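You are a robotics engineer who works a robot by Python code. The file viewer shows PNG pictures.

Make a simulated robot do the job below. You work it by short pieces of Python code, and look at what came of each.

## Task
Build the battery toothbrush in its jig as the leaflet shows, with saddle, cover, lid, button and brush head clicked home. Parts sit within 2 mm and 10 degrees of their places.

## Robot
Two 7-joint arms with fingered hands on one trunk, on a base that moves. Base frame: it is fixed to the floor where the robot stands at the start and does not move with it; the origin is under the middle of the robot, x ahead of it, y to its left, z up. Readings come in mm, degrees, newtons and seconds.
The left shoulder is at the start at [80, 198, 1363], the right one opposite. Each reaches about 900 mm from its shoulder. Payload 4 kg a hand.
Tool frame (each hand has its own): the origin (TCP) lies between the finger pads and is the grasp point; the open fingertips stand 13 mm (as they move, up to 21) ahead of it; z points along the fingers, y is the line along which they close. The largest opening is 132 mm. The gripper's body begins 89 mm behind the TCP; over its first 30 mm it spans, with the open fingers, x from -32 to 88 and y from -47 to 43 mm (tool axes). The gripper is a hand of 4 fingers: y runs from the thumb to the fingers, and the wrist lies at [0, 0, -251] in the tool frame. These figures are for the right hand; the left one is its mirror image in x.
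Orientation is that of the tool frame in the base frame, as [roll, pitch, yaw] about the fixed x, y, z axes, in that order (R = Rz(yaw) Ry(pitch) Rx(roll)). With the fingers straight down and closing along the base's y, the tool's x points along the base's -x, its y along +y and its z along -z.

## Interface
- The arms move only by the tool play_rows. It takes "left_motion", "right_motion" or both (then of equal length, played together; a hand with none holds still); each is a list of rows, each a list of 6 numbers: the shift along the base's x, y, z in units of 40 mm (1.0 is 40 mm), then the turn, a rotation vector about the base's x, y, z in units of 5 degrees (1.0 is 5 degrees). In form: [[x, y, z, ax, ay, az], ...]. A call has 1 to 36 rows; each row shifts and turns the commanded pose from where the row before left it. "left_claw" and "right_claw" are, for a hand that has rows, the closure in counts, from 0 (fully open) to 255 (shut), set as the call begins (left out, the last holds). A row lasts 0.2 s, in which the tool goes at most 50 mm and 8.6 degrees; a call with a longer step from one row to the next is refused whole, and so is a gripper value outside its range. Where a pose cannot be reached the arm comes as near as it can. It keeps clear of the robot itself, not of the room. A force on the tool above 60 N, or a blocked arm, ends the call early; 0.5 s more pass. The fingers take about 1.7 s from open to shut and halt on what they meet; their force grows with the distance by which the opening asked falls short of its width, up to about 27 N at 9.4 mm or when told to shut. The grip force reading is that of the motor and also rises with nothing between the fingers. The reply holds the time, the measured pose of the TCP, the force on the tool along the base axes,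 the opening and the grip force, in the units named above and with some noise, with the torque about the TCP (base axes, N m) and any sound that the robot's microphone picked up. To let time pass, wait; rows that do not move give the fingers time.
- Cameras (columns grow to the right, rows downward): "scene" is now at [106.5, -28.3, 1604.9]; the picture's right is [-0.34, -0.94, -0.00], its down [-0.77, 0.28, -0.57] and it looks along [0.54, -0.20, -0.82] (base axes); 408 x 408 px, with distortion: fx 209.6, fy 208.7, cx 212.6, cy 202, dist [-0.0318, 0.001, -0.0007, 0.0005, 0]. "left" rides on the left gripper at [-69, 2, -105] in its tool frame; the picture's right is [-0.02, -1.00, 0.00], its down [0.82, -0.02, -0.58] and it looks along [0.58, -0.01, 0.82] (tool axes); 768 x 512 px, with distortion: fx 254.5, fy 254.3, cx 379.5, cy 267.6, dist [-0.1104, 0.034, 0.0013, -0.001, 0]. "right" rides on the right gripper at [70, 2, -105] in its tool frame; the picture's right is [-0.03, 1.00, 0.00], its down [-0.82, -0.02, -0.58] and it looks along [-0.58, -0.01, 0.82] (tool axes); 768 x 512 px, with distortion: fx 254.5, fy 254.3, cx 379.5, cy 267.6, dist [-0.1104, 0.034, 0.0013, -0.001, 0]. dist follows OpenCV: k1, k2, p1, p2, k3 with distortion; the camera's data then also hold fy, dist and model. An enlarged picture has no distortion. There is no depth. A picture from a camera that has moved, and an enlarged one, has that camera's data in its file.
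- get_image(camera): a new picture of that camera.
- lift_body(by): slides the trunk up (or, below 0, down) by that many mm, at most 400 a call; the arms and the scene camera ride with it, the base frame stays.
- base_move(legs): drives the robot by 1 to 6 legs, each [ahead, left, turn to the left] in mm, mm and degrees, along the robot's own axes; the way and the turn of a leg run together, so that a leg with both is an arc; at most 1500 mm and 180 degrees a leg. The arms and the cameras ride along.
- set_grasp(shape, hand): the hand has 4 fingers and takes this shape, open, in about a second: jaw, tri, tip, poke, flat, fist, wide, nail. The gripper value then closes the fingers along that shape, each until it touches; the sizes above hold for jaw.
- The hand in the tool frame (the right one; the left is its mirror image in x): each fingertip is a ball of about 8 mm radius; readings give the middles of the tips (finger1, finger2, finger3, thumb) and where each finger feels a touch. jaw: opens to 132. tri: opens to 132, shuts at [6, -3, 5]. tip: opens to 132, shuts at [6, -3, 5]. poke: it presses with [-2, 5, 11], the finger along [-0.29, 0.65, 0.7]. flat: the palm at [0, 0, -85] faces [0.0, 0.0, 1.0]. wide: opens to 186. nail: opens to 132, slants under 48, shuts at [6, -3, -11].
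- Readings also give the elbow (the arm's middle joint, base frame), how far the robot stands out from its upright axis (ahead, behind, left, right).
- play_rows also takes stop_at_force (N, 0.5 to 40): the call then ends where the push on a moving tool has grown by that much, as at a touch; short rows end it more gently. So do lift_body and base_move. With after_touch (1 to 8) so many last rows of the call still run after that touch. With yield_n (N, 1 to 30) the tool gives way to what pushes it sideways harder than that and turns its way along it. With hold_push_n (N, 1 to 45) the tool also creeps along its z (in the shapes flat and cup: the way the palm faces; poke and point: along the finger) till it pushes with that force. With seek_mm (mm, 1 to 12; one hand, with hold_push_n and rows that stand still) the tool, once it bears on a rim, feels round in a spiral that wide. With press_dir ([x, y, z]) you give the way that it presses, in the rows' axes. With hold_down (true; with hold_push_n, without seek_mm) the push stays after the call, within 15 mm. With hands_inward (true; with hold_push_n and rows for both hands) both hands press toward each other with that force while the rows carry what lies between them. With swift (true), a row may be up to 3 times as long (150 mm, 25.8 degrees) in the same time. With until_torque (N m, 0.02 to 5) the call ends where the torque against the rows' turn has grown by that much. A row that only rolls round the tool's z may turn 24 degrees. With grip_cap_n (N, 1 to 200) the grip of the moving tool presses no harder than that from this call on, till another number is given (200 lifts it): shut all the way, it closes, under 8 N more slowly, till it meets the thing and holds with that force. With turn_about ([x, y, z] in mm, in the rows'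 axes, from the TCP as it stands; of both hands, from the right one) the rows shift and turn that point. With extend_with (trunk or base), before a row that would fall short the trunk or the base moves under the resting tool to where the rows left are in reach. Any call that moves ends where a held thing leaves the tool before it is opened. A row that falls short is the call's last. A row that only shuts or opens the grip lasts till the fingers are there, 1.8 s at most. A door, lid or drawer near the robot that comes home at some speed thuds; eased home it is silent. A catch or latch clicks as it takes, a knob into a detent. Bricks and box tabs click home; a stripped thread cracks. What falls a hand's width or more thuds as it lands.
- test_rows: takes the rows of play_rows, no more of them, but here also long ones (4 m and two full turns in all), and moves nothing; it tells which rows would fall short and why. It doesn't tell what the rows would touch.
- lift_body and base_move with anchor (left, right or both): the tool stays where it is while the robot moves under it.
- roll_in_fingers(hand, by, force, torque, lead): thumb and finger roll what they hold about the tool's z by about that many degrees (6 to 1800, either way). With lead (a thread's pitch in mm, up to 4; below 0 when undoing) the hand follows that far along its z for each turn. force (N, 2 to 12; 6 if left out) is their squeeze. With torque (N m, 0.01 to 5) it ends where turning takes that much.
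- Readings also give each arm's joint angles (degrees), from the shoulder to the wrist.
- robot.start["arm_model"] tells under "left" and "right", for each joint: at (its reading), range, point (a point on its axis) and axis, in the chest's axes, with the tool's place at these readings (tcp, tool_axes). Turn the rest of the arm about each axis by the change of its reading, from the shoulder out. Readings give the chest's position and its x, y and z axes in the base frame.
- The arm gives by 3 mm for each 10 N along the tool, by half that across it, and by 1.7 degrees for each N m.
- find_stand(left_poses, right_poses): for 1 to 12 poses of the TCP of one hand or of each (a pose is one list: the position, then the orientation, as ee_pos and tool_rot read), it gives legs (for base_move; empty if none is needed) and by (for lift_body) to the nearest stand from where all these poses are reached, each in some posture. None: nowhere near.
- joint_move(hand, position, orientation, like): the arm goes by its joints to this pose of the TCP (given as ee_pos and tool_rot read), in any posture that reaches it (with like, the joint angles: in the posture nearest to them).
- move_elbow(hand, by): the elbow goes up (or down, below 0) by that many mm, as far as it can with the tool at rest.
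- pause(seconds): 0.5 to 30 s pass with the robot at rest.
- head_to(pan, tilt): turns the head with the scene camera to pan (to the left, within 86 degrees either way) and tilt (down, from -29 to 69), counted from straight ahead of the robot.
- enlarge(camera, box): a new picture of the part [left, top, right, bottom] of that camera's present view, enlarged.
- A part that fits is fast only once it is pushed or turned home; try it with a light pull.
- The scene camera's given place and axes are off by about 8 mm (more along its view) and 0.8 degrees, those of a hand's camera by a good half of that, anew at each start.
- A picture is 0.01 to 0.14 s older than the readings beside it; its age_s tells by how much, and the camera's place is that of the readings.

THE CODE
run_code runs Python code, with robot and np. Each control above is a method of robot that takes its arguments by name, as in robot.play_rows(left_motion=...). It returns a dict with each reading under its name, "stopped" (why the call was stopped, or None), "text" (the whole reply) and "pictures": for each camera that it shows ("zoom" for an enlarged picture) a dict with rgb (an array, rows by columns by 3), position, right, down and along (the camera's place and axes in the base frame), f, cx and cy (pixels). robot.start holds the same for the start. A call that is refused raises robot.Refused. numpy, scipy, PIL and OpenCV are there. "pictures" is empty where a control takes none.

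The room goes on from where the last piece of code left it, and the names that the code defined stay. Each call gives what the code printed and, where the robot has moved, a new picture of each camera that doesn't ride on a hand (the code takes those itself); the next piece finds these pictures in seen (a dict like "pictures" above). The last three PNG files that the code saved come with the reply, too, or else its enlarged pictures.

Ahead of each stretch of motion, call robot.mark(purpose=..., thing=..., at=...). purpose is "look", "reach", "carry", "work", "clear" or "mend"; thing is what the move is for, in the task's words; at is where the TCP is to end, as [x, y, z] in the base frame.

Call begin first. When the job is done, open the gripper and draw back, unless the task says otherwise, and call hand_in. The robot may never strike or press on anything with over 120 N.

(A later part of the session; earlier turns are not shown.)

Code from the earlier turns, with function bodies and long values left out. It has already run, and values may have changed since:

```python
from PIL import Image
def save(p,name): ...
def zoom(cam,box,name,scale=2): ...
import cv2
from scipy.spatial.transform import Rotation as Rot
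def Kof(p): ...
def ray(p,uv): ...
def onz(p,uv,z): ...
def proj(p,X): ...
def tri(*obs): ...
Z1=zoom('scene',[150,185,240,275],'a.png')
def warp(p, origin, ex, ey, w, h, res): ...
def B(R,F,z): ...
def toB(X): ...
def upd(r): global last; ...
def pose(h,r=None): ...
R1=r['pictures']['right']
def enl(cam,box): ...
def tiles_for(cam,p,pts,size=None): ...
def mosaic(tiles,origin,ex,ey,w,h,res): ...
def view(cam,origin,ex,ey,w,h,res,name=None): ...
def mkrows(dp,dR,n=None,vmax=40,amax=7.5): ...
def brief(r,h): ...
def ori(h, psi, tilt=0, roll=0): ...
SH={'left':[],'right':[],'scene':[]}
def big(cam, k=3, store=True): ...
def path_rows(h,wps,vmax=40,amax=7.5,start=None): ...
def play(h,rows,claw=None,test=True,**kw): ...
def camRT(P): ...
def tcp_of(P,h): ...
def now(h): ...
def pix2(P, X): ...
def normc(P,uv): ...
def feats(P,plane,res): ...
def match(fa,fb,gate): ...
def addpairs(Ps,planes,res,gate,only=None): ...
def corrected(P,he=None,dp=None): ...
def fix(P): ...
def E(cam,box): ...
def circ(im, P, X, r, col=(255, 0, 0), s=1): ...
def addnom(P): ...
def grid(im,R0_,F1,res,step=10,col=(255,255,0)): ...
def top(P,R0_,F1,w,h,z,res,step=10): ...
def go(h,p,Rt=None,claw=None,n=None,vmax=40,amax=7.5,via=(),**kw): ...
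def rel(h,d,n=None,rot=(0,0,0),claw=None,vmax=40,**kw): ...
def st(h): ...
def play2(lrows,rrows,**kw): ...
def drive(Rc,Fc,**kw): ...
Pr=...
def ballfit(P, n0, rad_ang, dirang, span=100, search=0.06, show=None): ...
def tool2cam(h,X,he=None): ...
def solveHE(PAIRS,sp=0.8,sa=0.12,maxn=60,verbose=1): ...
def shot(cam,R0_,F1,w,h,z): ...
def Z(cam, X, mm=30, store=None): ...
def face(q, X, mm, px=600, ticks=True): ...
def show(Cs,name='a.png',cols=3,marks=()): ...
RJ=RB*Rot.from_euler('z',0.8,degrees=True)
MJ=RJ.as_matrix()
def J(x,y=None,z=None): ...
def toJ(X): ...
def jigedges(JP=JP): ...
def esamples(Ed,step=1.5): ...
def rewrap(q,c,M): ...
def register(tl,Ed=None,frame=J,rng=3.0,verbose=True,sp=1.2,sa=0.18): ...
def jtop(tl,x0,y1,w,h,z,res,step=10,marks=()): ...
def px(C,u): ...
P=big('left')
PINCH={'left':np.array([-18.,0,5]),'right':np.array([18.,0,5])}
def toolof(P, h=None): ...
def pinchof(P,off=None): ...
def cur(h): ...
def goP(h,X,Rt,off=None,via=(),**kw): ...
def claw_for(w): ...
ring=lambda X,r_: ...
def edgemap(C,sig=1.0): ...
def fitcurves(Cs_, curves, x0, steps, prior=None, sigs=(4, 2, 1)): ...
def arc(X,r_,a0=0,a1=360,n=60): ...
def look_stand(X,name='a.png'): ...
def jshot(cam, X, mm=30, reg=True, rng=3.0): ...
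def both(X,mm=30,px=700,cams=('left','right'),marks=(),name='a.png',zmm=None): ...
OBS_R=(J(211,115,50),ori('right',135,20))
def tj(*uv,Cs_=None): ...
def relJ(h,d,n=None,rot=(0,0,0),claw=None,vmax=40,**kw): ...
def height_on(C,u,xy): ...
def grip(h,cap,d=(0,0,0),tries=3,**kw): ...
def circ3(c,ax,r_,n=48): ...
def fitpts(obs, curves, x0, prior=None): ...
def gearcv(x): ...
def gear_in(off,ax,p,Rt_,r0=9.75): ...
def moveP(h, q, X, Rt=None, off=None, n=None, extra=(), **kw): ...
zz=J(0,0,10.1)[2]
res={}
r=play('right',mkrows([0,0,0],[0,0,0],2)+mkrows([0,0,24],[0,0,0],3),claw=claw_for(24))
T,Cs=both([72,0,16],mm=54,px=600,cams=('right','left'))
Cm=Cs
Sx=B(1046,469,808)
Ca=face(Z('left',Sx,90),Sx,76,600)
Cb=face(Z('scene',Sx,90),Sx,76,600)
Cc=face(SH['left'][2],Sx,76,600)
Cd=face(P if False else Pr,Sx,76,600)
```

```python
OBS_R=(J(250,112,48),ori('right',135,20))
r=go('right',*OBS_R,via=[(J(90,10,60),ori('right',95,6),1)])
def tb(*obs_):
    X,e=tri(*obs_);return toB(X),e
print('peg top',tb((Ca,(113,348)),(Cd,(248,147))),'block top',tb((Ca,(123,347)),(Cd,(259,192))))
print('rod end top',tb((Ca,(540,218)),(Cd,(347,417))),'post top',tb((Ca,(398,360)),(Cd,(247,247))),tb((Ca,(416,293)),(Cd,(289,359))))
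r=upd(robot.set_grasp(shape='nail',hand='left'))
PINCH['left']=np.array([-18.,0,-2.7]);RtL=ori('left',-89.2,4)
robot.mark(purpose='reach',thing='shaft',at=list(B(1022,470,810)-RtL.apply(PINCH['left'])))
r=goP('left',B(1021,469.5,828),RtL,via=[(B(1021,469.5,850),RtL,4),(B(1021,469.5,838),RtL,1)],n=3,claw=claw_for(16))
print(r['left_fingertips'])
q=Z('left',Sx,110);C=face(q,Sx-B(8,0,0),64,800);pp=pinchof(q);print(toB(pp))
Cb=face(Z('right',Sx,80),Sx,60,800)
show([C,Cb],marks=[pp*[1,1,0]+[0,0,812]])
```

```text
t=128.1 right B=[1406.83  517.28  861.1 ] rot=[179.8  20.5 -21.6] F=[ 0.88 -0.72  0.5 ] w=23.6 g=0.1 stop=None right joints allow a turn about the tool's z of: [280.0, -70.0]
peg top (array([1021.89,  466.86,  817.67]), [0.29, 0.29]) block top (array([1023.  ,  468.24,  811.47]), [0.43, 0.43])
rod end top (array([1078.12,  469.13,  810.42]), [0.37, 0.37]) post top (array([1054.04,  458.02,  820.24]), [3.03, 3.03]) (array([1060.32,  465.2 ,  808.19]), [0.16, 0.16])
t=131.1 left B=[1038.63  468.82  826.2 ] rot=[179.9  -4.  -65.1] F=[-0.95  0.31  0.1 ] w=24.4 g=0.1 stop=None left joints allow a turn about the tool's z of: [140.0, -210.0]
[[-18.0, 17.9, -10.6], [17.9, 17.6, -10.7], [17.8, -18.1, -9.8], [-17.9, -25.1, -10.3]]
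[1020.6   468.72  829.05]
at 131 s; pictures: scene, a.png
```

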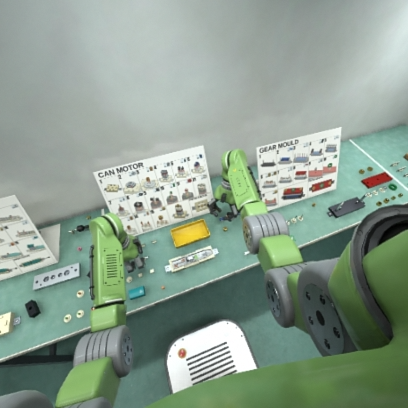

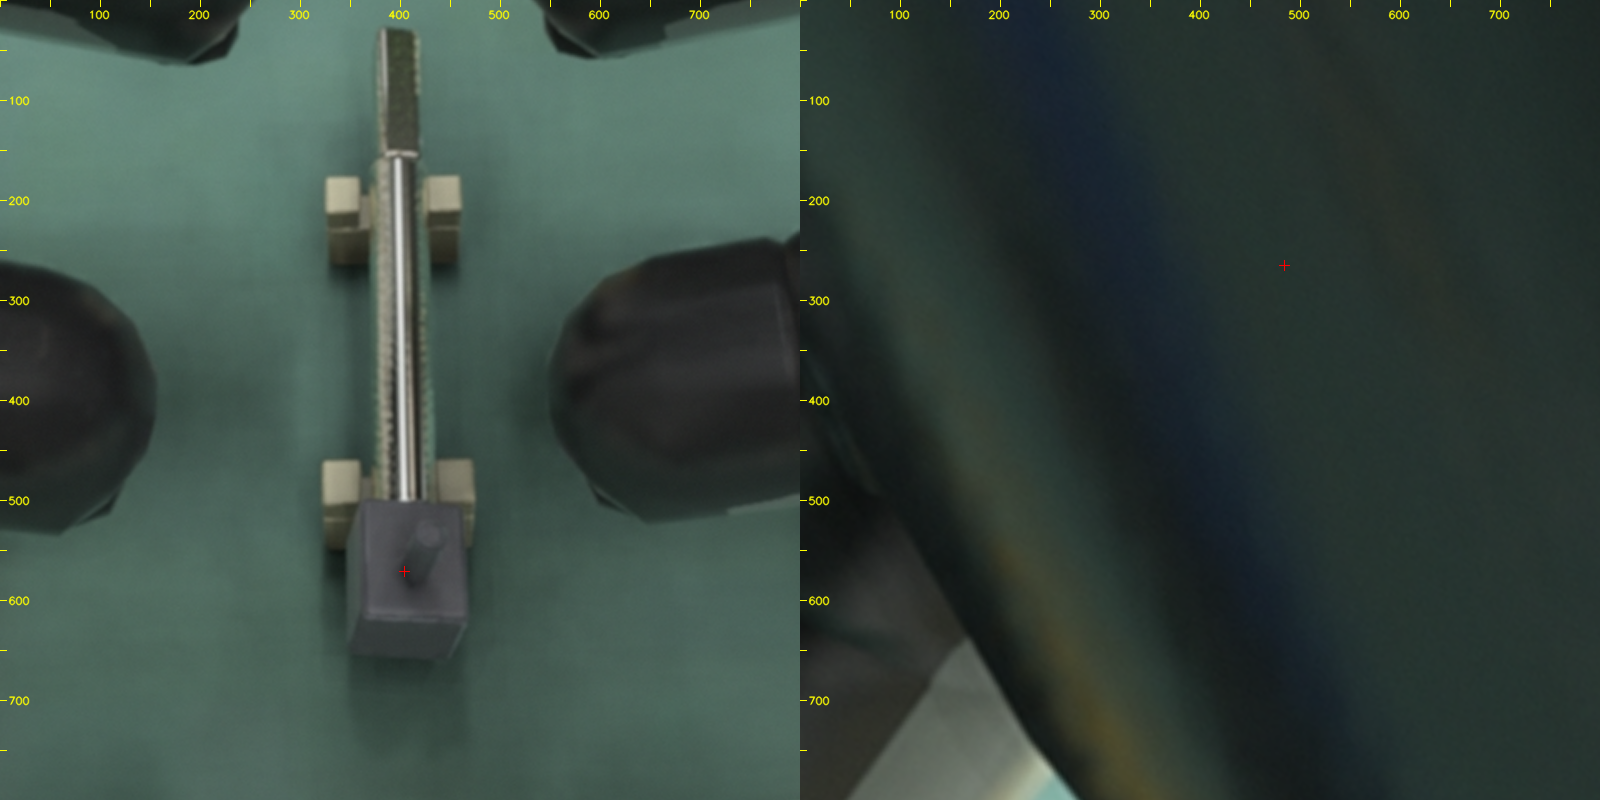

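```python
bc=onz(C,(411,558),812);tip=onz(C,(399,30),810.2);print(toB(bc),toB(tip))
RtL=ori('left',-89.2,5)
r=moveP('left',q,bc+B(-0.3,0.4,8),RtL,n=2,extra=mkrows([0,0,-10.7],[0,0,0],3),stop_at_force=4);print(r.get('left_touch'))
q=Z('left',Sx,110);C0=face(q,Sx-B(12,0,0),56,700);pp=pinchof(q);print(toB(pp))
show([C0],marks=[pp*[1,1,0]+[0,0,812]])
```

```text
[1021.65  468.18  812.  ] [1076.95  469.01  810.2 ]
t=132.6 left B=[1038.71  468.24  806.1 ] rot=[-179.8   -4.9  -65.3] F=[ 0.23  0.77 -0.4 ] w=15.9 g=0.1 stop=None left joints allow a turn about the tool's z of: [140.0, -200.0]
None
[1020.61  469.63  808.31]
at 133 s; pictures: scene, a.png
```

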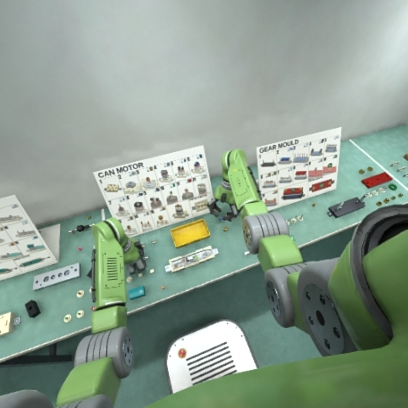

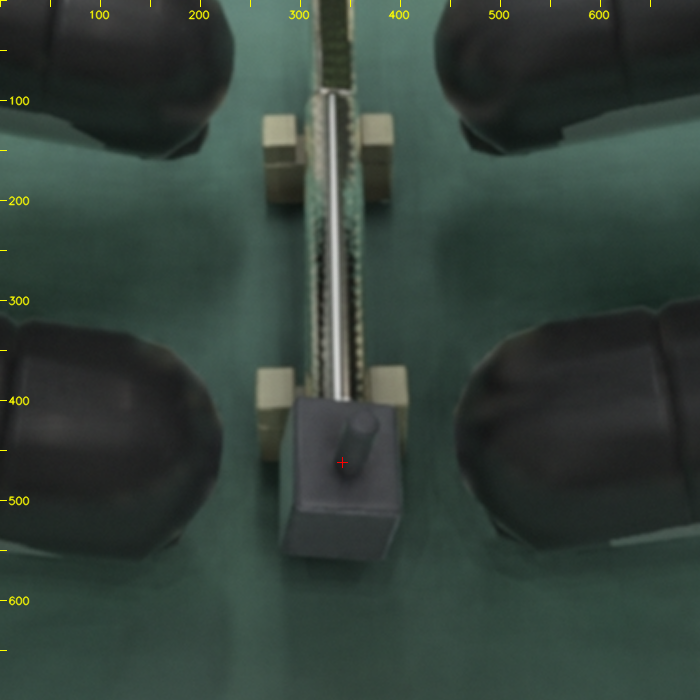

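```python
r=grip('left',9,d=(0.3,0,1.3))
q=Z('left',Sx,110);C0=face(q,Sx-B(12,0,0),56,700);pp=pinchof(q);print(toB(pp))
if r['left_grip_force']>4:
    robot.mark(purpose='carry',thing='shaft',at=list(J(129,0,10)-RtL.apply(PINCH['left'])))
    r=rel('left',[0,0,16],n=2);print(r['left_fingertips'],r.get('left_touch'))
q=Z('left',Sx+[0,0,16],110);C=face(q,Sx+B(-12,0,16),56,700)
show([C0,C])
```

```text
t=133.2 left B=[1038.44  469.13  808.2 ] rot=[-179.7   -4.9  -65.3] F=[-0.11 -0.5  -1.  ] w=7.7 g=0.1 stop=None left joints allow a turn about the tool's z of: [140.0, -200.0]
t=134.3 left B=[1038.37  468.72  808.2 ] rot=[-179.7   -4.9  -65.3] F=[-0.69 -0.57  0.3 ] w=0.0 g=9.1 stop=None left joints allow a turn about the tool's z of: [140.0, -200.0]
[[-18.5, 8.1, -9.9], [17.9, 5.9, -11.7], [17.8, -5.9, -11.8], [-17.9, -10.0, -10.2]] [[-15.8, 2.9, -2.9], None, None, [-17.6, -5.1, -3.9]]
[1020.66  469.95  809.45]
t=135.1 left B=[1040.05  469.07  823.8 ] rot=[-179.5   -5.   -65.4] F=[0.24 0.55 0.3 ] w=0.0 g=9.2 stop=None left joints allow a turn about the tool's z of: [140.0, -210.0]
[[-18.5, 8.1, -9.9], [17.9, 5.9, -11.7], [17.8, -5.9, -11.8], [-17.9, -10.0, -10.2]] [[-16.1, 3.2, -3.0], None, None, [-17.1, -5.4, -4.0]]
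at 135 s; pictures: scene, a.png
```

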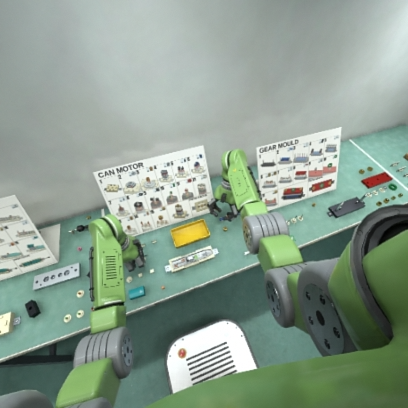

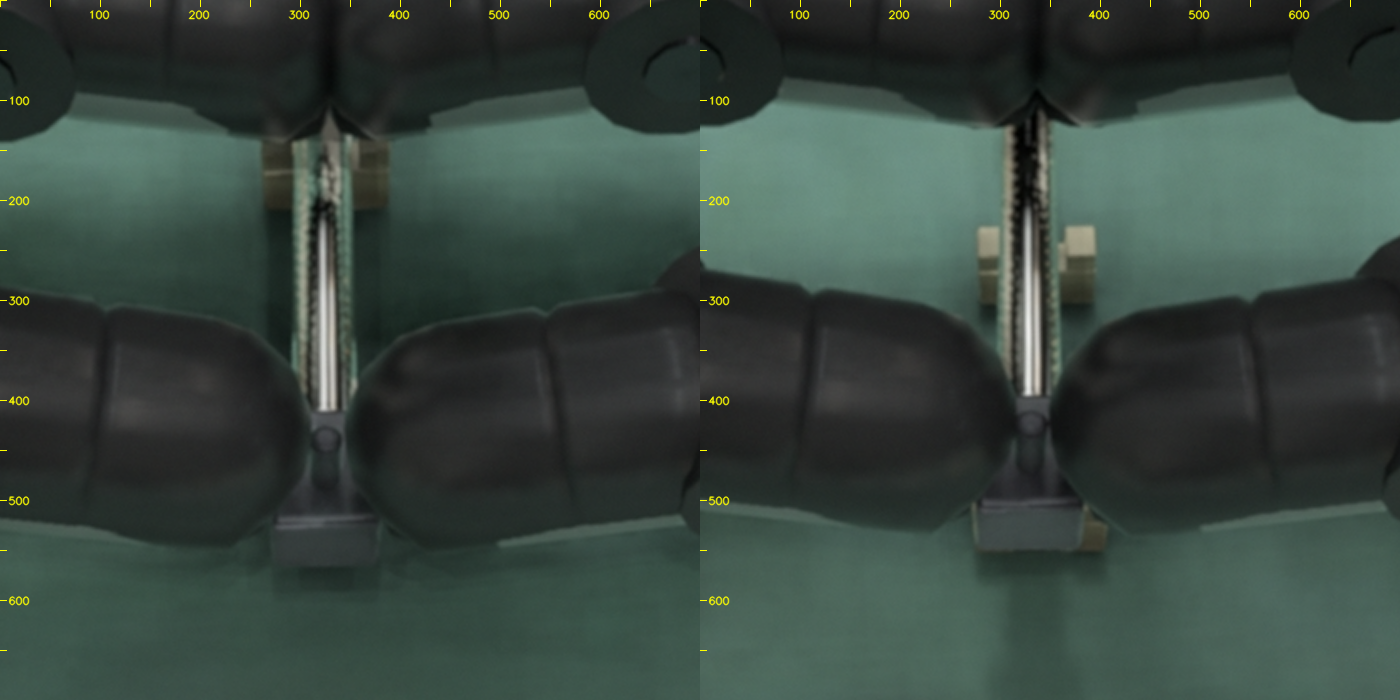

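```python
r=goP('left',J(129.2,-0.9,21),RtL,via=[(B(1070,460,852),RtL,2),(J(129.2,-0.9,40),RtL,6),(J(129.2,-0.9,30),RtL,1)],n=3)
print(r['left_fingertips'],r.get('left_touch'))
T,Cs=both([148,0,14],mm=70,px=800)
print(toJ(pinchof(T[0][0])))
```

```text
t=137.9 left B=[1304.79  402.34  832.4 ] rot=[179.7  -5.2 -65.8] F=[ 0.06 -0.36  0.5 ] w=0.0 g=9.2 stop=None left joints allow a turn about the tool's z of: [180.0, -170.0]
[[-18.5, 8.1, -9.9], [17.9, 5.9, -11.7], [17.8, -5.9, -11.8], [-17.9, -10.0, -10.2]] [[-16.7, 3.5, -3.3], None, None, [-16.4, -5.1, -2.4]]
left reg [-0.14 -0.46  1.24] [-0.04 -0.09  0.03] score 0.29 cam [ 71.39   2.04 111.62]
right reg [-2.64  0.1   0.2 ] [ 0.07  0.03 -0.09] score 0.48 cam [320.25 185.29 122.19]
[129.12  -0.11  21.76]
at 138 s; pictures: scene, a.png
```

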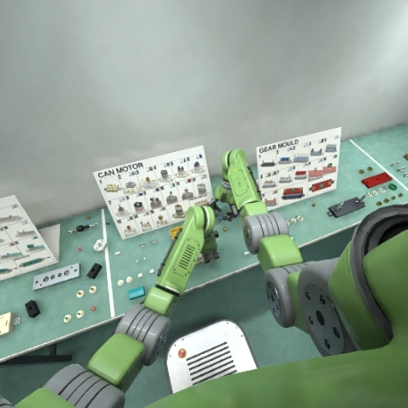

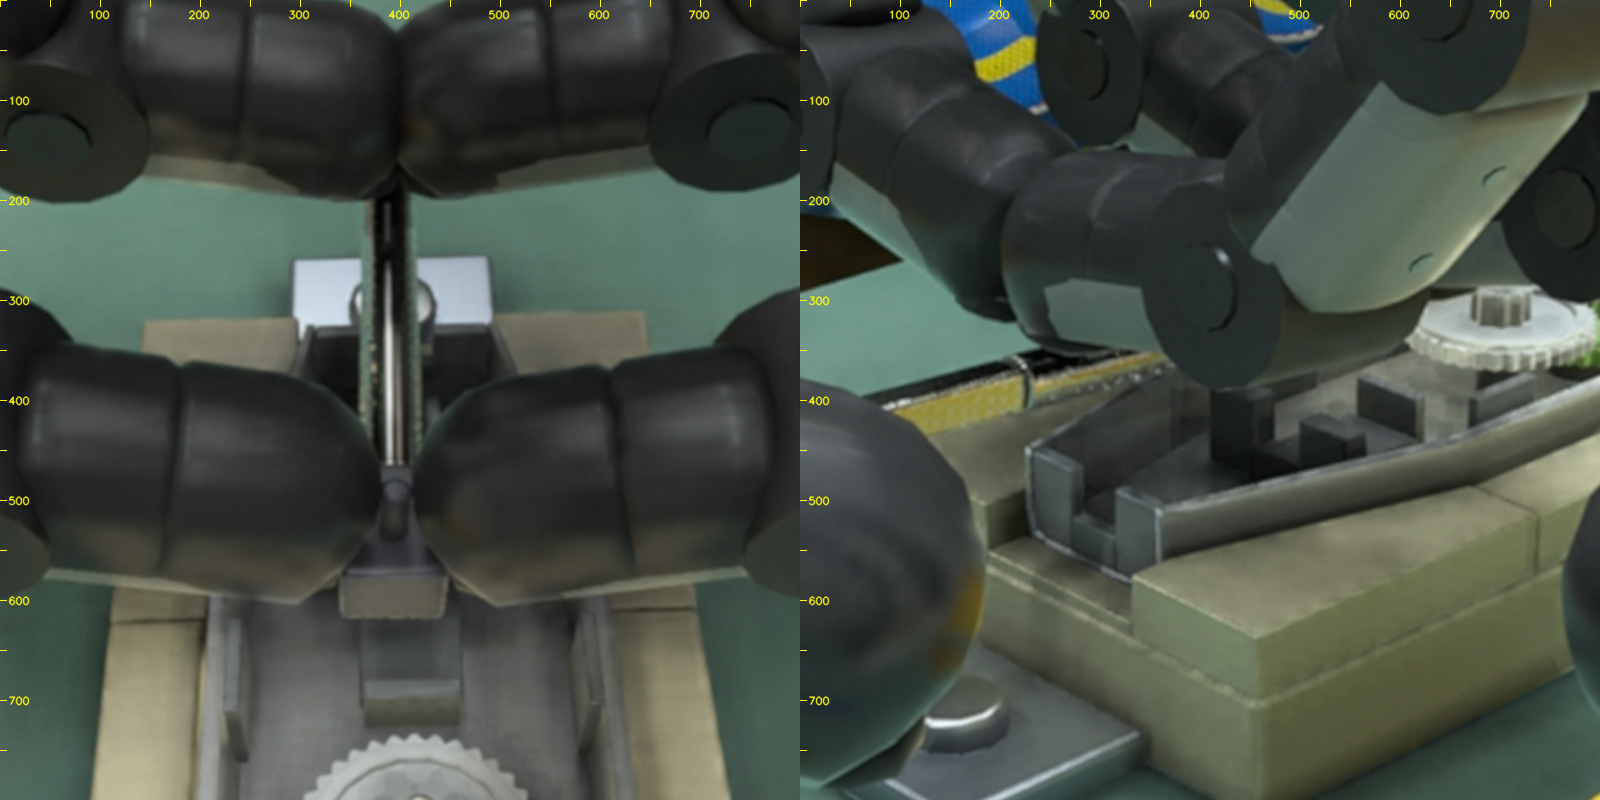

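```python
def onJ(C,u,z): return toJ(onz(C,u,J(0,0,z)[2]))
def onY(C,u,y):
    o,v=ray(C,u);o=toJ(o);v=v@MJ;return o+v*(y-o[1])/v[1]
def onX(C,u,x):
    o,v=ray(C,u);o=toJ(o);v=v@MJ;return o+v*(x-o[0])/v[0]
print('rear top',onJ(Cs[0],(393.5,577),24.3),onJ(Cs[0],(340,577),24.3),onJ(Cs[0],(447,577),24.3),'rear bottom',onX(Cs[0],(393,618),124.7))
print('rod',onJ(Cs[0],(388,210),20),onJ(Cs[0],(391,330),20.3),onJ(Cs[0],(393,440),20.5))
print('step',onY(Cs[1],(226,382),1.0),'rod',onY(Cs[1],(110,421),1.0),onY(Cs[1],(330,366),1))
print('stop wall top',onJ(Cs[0],(365,688),7.7),onJ(Cs[0],(459,688),7.7),onJ(Cs[0],(412,680),7.7),'nose',onJ(Cs[0],(306,326),10.1),onJ(Cs[0],(492,324),10.1))
print('nose slot',onJ(Cs[1],(271,468),10.1),onJ(Cs[1],(316,488),10.1),onX(Cs[1],(293,528),160.1))
```

```text
rear top [123.85   1.07  24.3 ] [123.95   4.88  24.3 ] [123.75  -2.74  24.3 ] rear bottom [124.7    1.11  16.91]
rod [165.42   0.59  20.  ] [150.59   0.65  20.3 ] [138.8    0.76  20.5 ]
step [168.41   1.    21.82] rod [180.48   1.    21.9 ] [156.97   1.    20.01]
stop wall top [123.57   3.42   7.7 ] [123.37  -4.12   7.7 ] [124.17  -0.37   7.7 ] nose [160.16   8.55  10.1 ] [159.94  -9.11  10.1 ]
nose slot [160.14  -3.22  10.1 ] [160.03   2.51  10.1 ] [160.1   -0.48   5.31]
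at 138 s; pictures: none, as the robot has not moved
```

```python
p,Rt_=toolof(T[0][0]);pp=toJ(pinchof(T[0][0]))
r=moveP('left',T[0][0],J(pp+[1.1,-1.35,-3]),Rot.from_euler('z',0.5,degrees=True)*Rt_,n=1,extra=mkrows([0,0,-4.0],[0,0,0],2),stop_at_force=4)
T,Cs=both([146,0,10],mm=66,px=800)
print(toJ(pinchof(T[0][0])))
```

```text
t=138.9 left B=[1306.53  401.57  826.2 ] rot=[179.5  -5.2 -65.2] F=[-0.36 -0.06  0.2 ] w=0.0 g=9.3 stop=None left joints allow a turn about the tool's z of: [180.0, -170.0]
left reg [0.29 0.35 1.49] [-0.03 -0.03  0.13] score 0.28 cam [ 72.01   0.23 105.45]
right reg [-2.38  0.87  0.6 ] [-0.05 -0.08 -0.06] score 0.4 cam [320.41 186.11 122.58]
[129.6   -1.56  15.5 ]
at 139 s; pictures: scene, a.png
```

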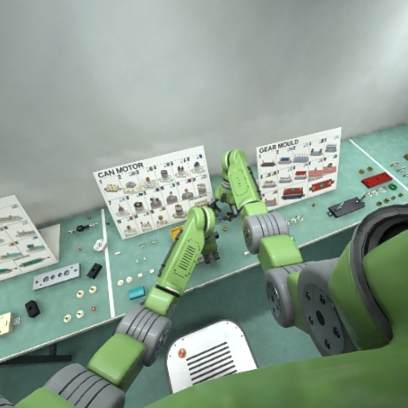

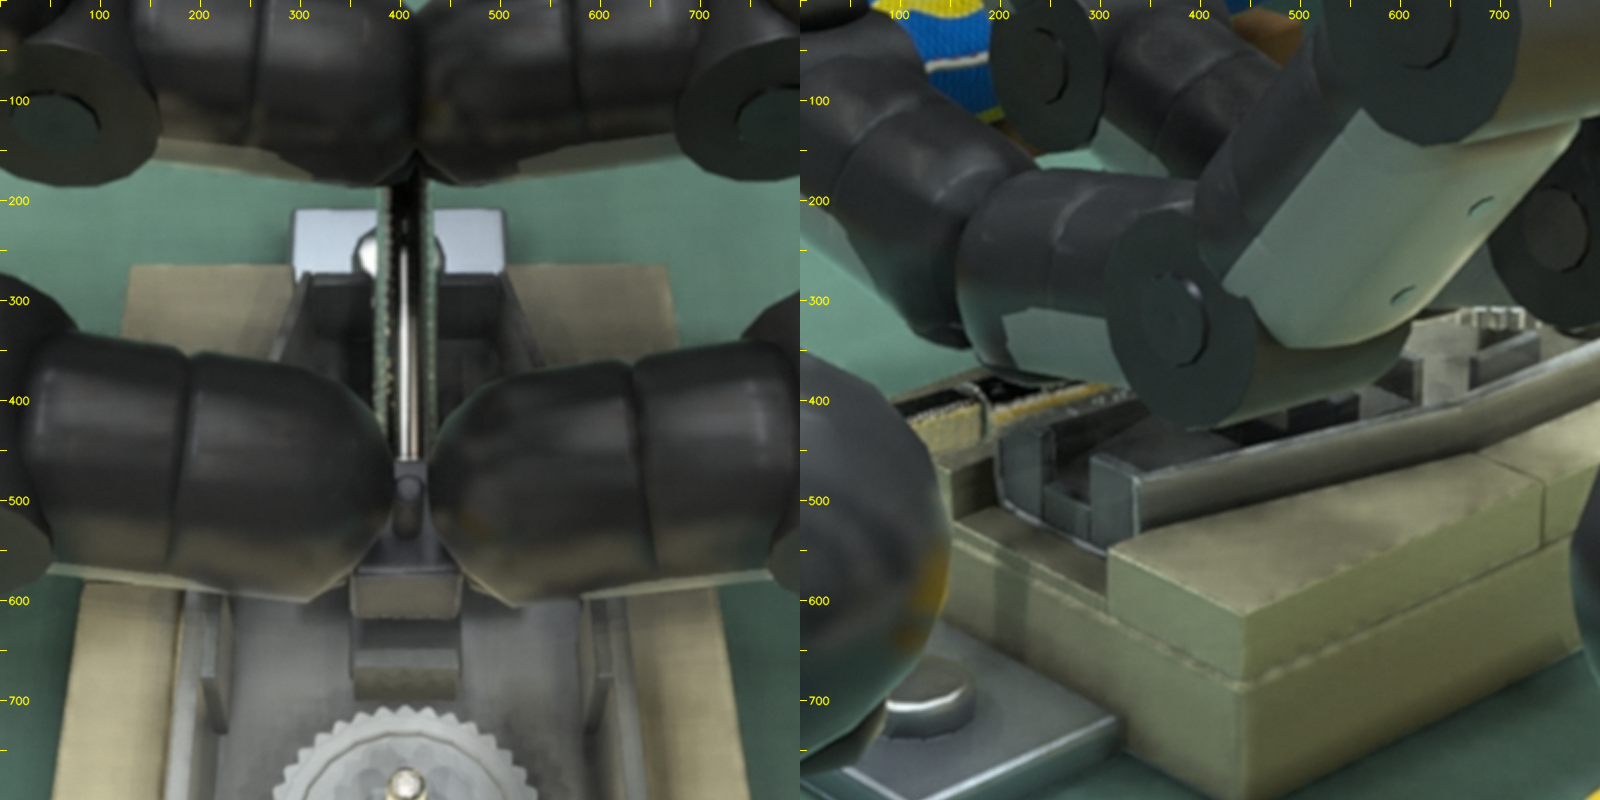

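```python
print('rear top',onJ(Cs[0],(406,573),18.05),'stop front',onJ(Cs[0],(406,650),7.7),'step',onY(Cs[1],(183,410),-0.4))
r=play('left',mkrows(RJ.apply([0.65,0,-0.6]),[0,0,0],1)+mkrows([0,0,-7],[0,0,0],7),stop_at_force=3.5);print(r.get('left_touch'))
T,Cs=both([146,0,8],mm=66,px=700)
print(toJ(pinchof(T[0][0])))
```

```text
rear top [124.57  -0.38  18.05] stop front [124.14  -0.42   7.7 ] step [168.68  -0.4   15.82]
t=140.7 left B=[1305.91  400.42  823.6 ] rot=[179.5  -5.2 -65.2] F=[-1.34 -0.06  0.6 ] w=0.0 g=9.2 stop=stopped in row 7 (left hand): the force on the tool changed by as much as was asked; the commanded pose now lies on the row's line, as far along as the tool got left joints allow a turn about the tool's z of: [180.0, -160.0] | stopped in row 7 (left hand): the force on the tool changed by as much as was asked; the commanded pose now lies on the row's line, as far along as the tool got
[[-17.2, 2.9, -2.9], None, None, [-16.5, -5.0, -4.3]]
left reg [-0.1  -0.43  1.4 ] [-0.07 -0.02  0.06] score 0.27 cam [ 72.26   0.15 101.87]
right reg [-2.33  1.11  0.92] [-0.11 -0.15 -0.05] score 0.37 cam [320.33 186.3  123.  ]
[129.85  -1.61  11.91]
at 141 s; pictures: scene, a.png
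```

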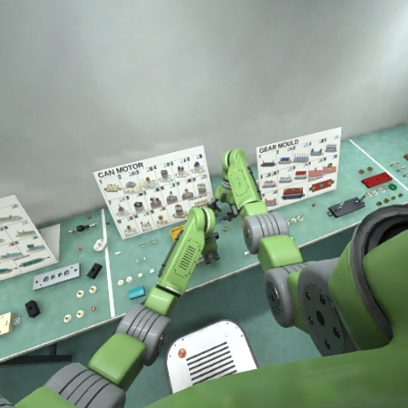

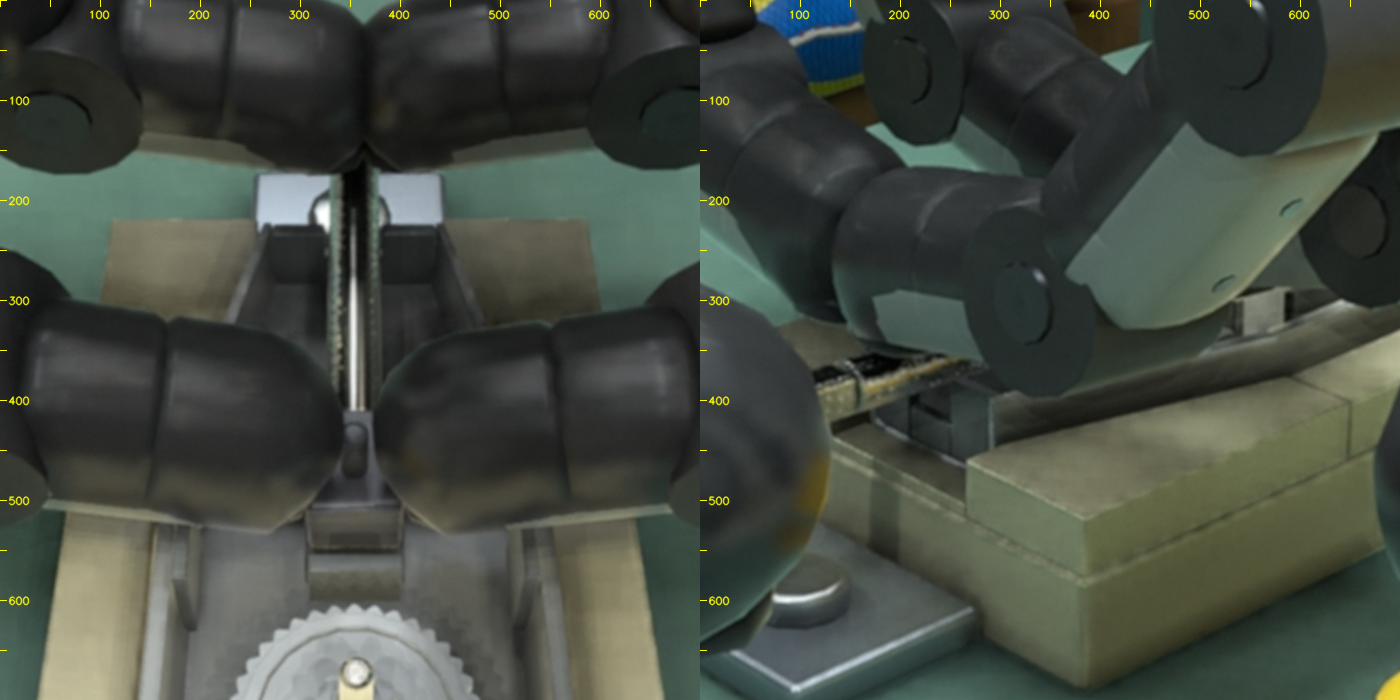

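```python
robot.mark(purpose='clear',thing='shaft',at=list(now('left')[0]+[0,0,26]))
r=play('left',mkrows([0,0,0.6],[0,0,0],2)+mkrows([0,0,26],[0,0,0],3),claw=claw_for(15))
T,Cs=both([140,0,10],mm=70,px=800)
```

```text
t=142.9 left B=[1306.44  400.62  849.7 ] rot=[179.7  -5.2 -65.2] F=[-0.49 -0.11  0.6 ] w=15.6 g=0.1 stop=None left joints allow a turn about the tool's z of: [180.0, -170.0]
left reg [0.29 0.44 0.45] [-0.05  0.05  0.02] score 0.28 cam [ 72.32  -0.67 127.93]
right reg [-2.44  0.51  0.76] [ 0.08 -0.03 -0.08] score 0.54 cam [320.44 185.7  122.64]
at 143 s; pictures: scene, a.png
```

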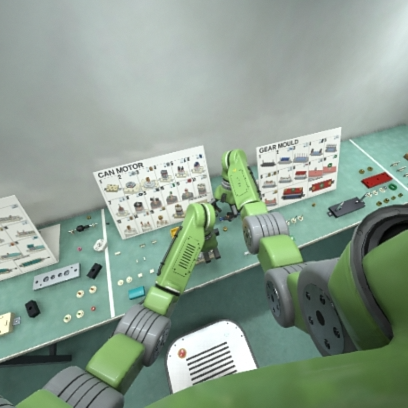

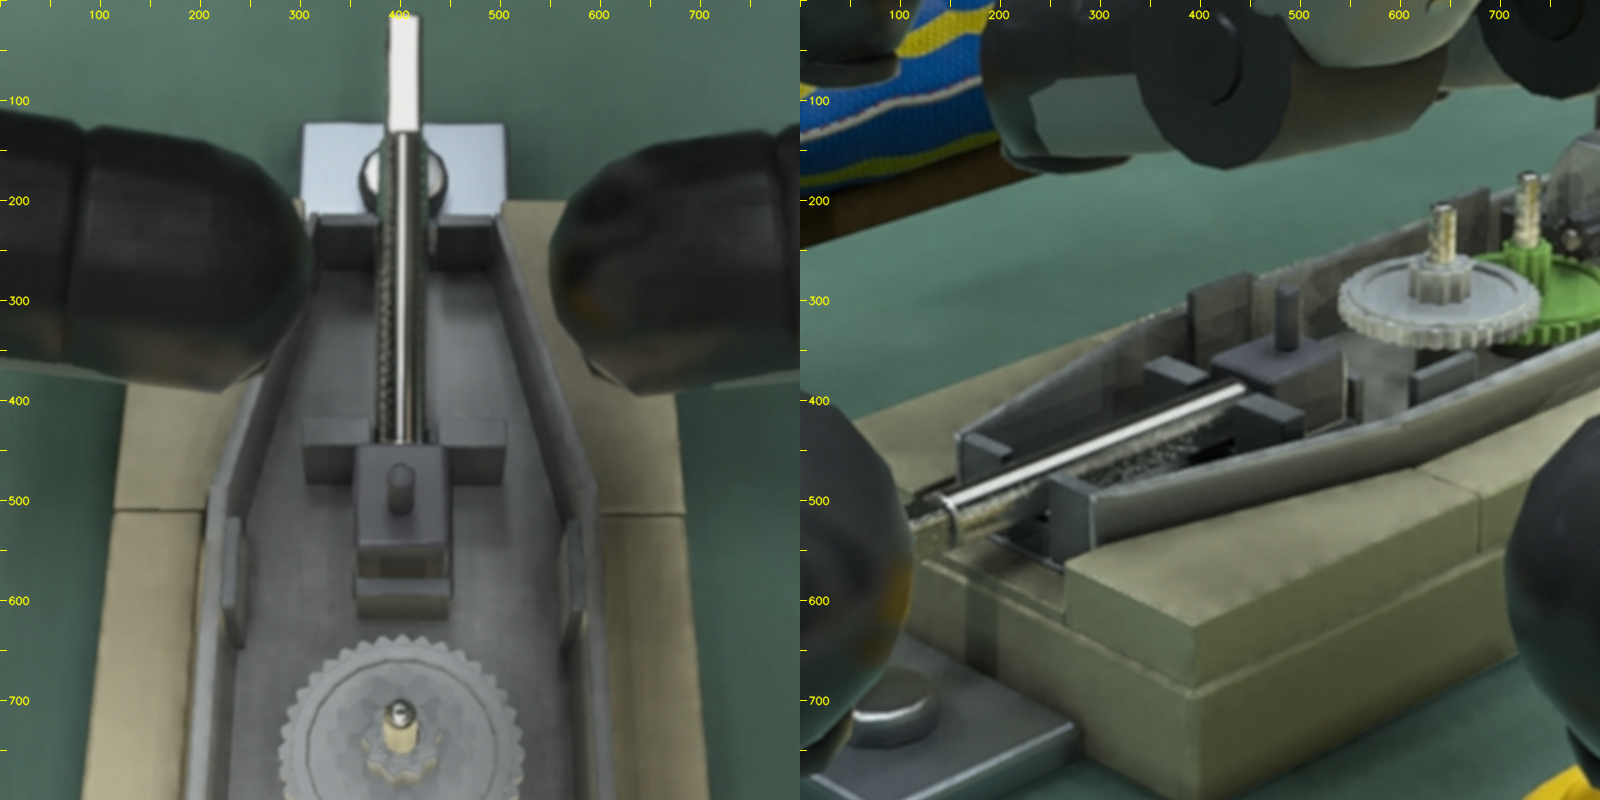

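```python
PEG=tj((400,473),(488,290));PIN2=tj((400,712),(642,206));print(PEG,PIN2,PEG[0]-PIN2[0])
print('block top',tj((401,494),(477,357)),'step',onY(Cs[1],(150,517),-0.3),onJ(Cs[0],(404,131),9.5),'end',onJ(Cs[0],(405,16),9.2))
Lk=B(365,475,803)
for i in (0,2):
    pass
Ca=face(SH['right'][0],Lk,44,500);Cb=face(SH['right'][1],Lk,44,500);Cc=face(SH['left'][0],Lk,44,500)
show([Ca,Cb,Cc])
print(robot.find_stand(left_poses=[list(B(365,475,800))+list(ori('left',-140).as_euler('xyz',degrees=True))])['text'])
```

```text
(array([129.02,  -0.1 ,  17.26]), [0.06, 0.06]) (array([108.42,  -0.32,  19.87]), [0.03, 0.03]) [20.6   0.22 -2.61]
block top (array([130.21,  -0.19,  11.12]), [0.04, 0.04]) step [168.31  -0.3    7.95] [170.49  -0.14   9.5 ] end [185.84  -0.11   9.2 ]
legs: [[150.0, 225.0, 0.0]]
by: -100.0
at 143 s; pictures: scene, a.png
```

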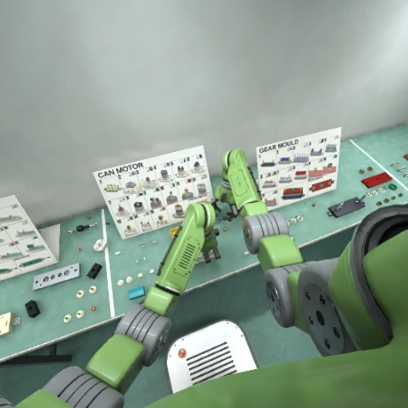

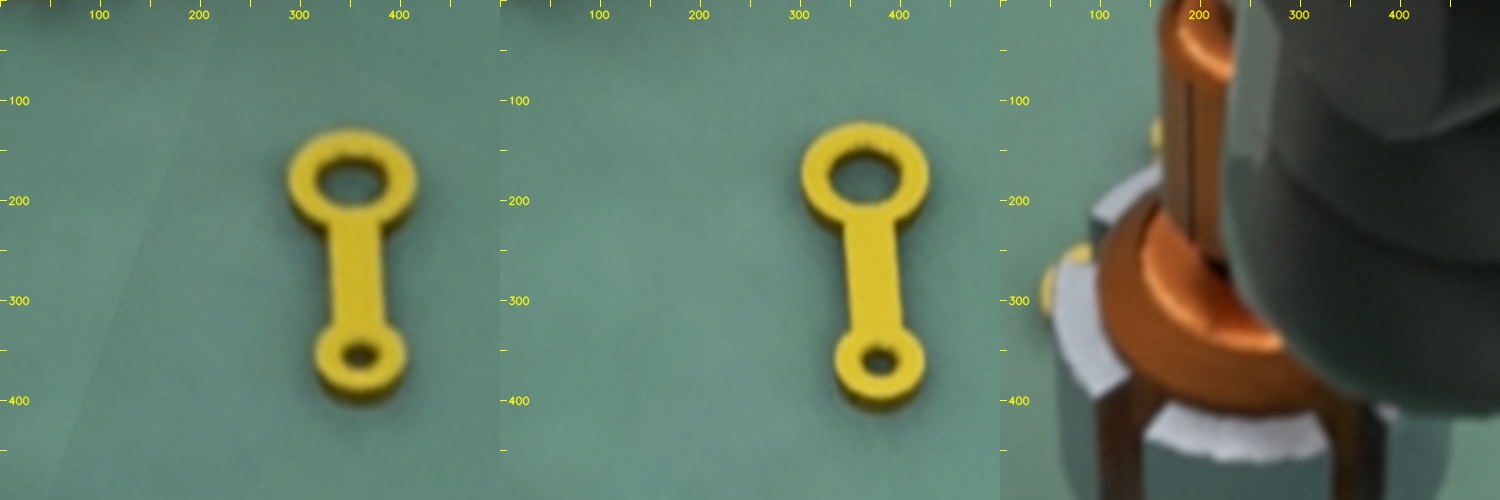

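```python
LB=onz(Ca,(352,180),802.2);LS=onz(Ca,(360,354),802.2);LB2=onz(Cb,(365,174),802.2);LS2=onz(Cb,(380,360),802.2)
print(toB(LB),toB(LS),toB(LB2),toB(LS2),np.linalg.norm(LB-LS))
R1['cam']='right';Z1['cam']='scene'
ims=[top(P_,260,570,220,200,800,0.36,20) for P_ in (SH['right'][0],R1,Z1)]
for P_ in (SH['right'][0],R1,Z1): print(toB(fix(P_)['position']))
Image.fromarray(np.hstack(ims)).save('a.png')
```

```text
[366.93 487.58 802.2 ] [379.36 471.95 802.2 ] [368.23 488.26 802.2 ] [380.69 472.45 802.2 ] 19.96964006849825
[ 507.92  288.13 1081.46]
[ 449.63  256.98 1070.8 ]
[  70.68   88.22 1609.42]
at 143 s; pictures: a.png
```

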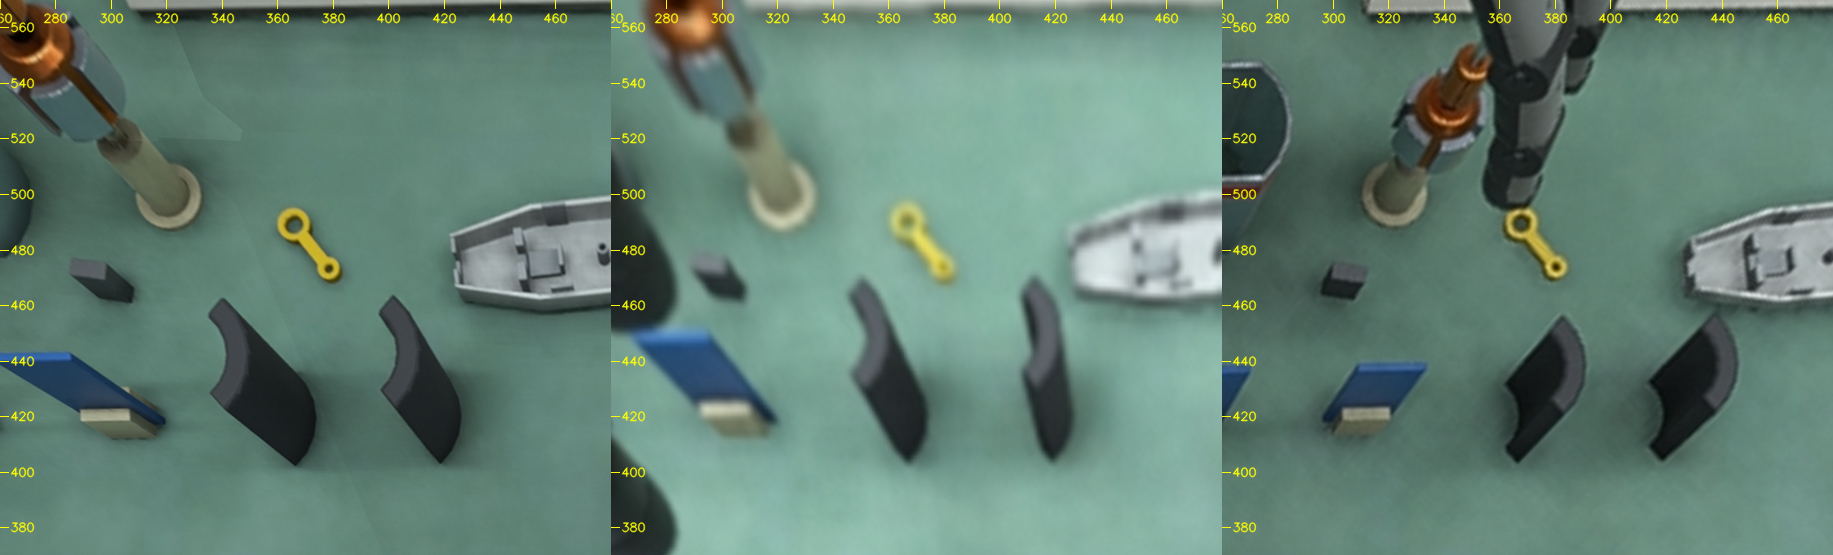

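```python
Pf=fix(big('left',store=False));Image.fromarray(cv2.resize(Pf['rgb'][500:,300:2300],None,fx=.75,fy=.75,interpolation=cv2.INTER_AREA)).save('a.png')
A1=face(SH['left'][0],B(321,499,860),160,600);A2=face(R1,B(321,499,860),160,600);A3=face(SH['right'][0],B(321,499,860),160,600)
show([A1,A2,A3],'b.png')
```

```text
at 143 s; pictures: a.png, b.png
```

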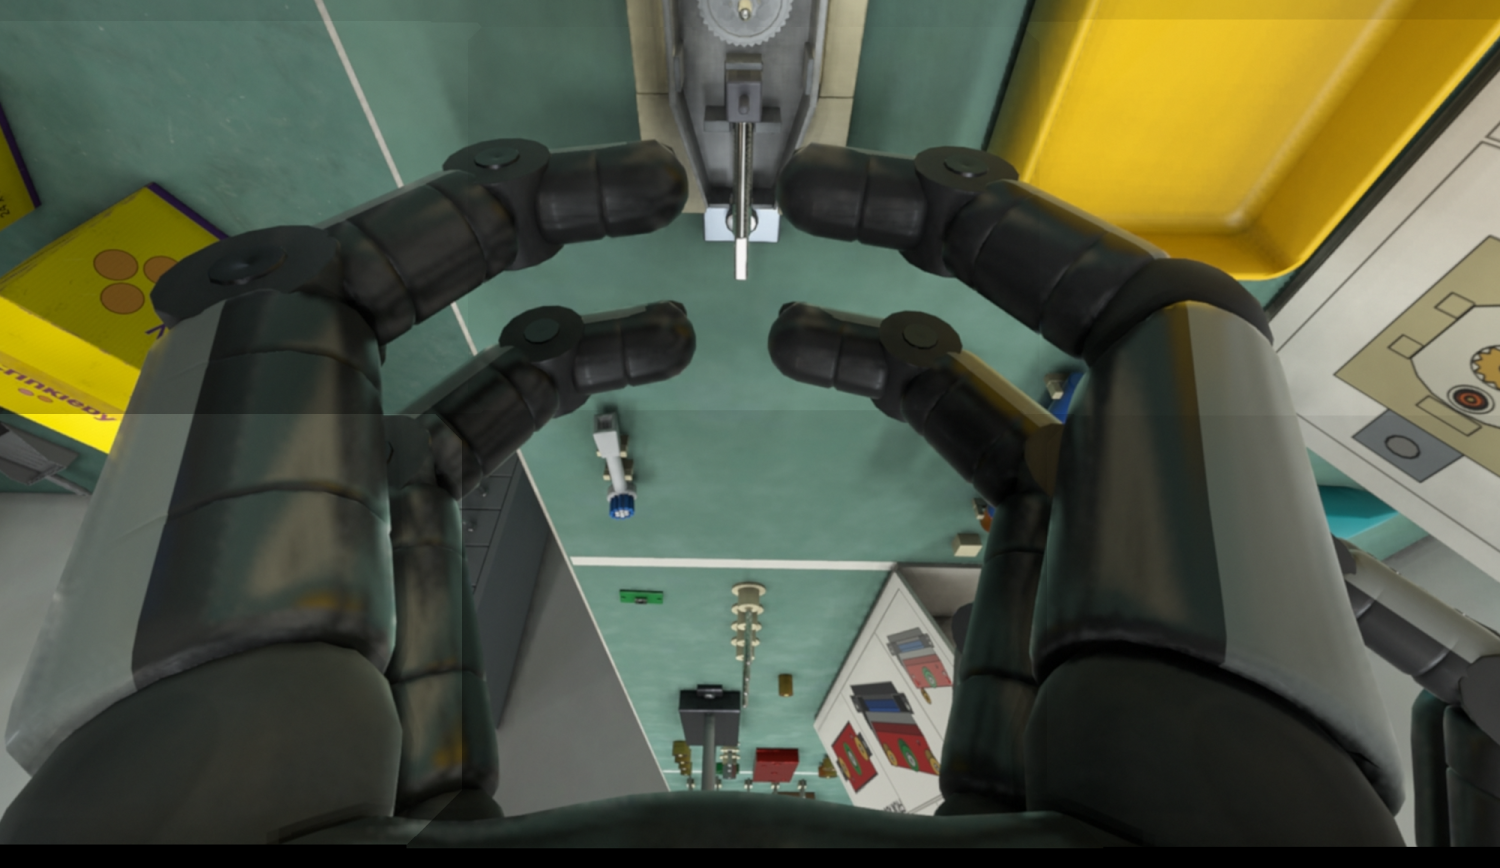

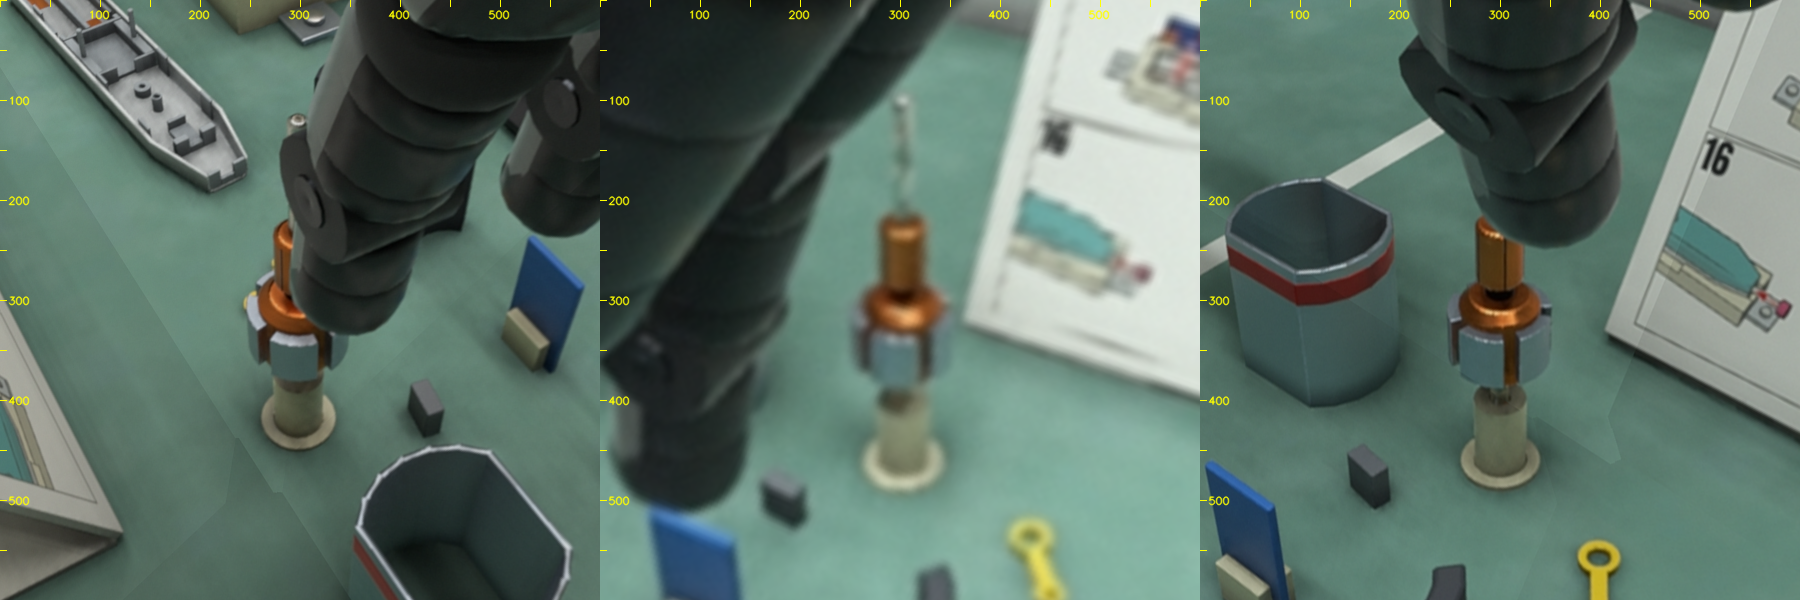

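```python
p,Rt_=toolof(Pf)
def tray(u):
    o,v=ray(Pf,(u[0]/.75+300,u[1]/.75+500));return Rt_.inv().apply(o-p),Rt_.inv().apply(v)
for nm,un,uf in [('k1a',(496,156),(541,331)),('k1b',(965,166),(921,336))]:
    (o1,v1),(o2,v2)=tray(un),tray(uf);o2=o2-[36,0,0]
    A=np.zeros((3,3));b=np.zeros(3)
    for o,v in((o1,v1),(o2,v2)): M=np.eye(3)-np.outer(v,v);A+=M;b+=M@o
    print(nm,np.linalg.solve(A,b))
o,v=tray((247,267));print('k2',o+v*(-31-o[0])/v[0])
ac=B(321.3,499,0)
print('armature top',height_on(A2,(302,100),ac),'comm top',height_on(A2,(302,222),ac),'body top',height_on(A2,(302,318),ac),'body bottom',height_on(A2,(302,357),ac),'stem top',height_on(A3,(300,400),ac))
print('magnet',tb((SH['right'][0],tuple(pix2(fix(SH['right'][0]),B(340,462.5,800))[0])),(Z1,tuple(pix2(fix(Z1),B(383,456.5,800))[0]))))
```

```text
k1a [-28.07  35.21 -19.35]
k1b [-26.98 -36.3  -18.26]
k2 [-31.    48.77 -51.  ]
armature top 920.0917905383112 comm top 885.0227707876809 body top 853.8194765172966 body bottom 840.0921900867206 stem top 823.9674395731238
magnet (array([357.31, 434.04, 841.41]), [3.58, 3.58])
at 143 s; pictures: none, as the robot has not moved
```

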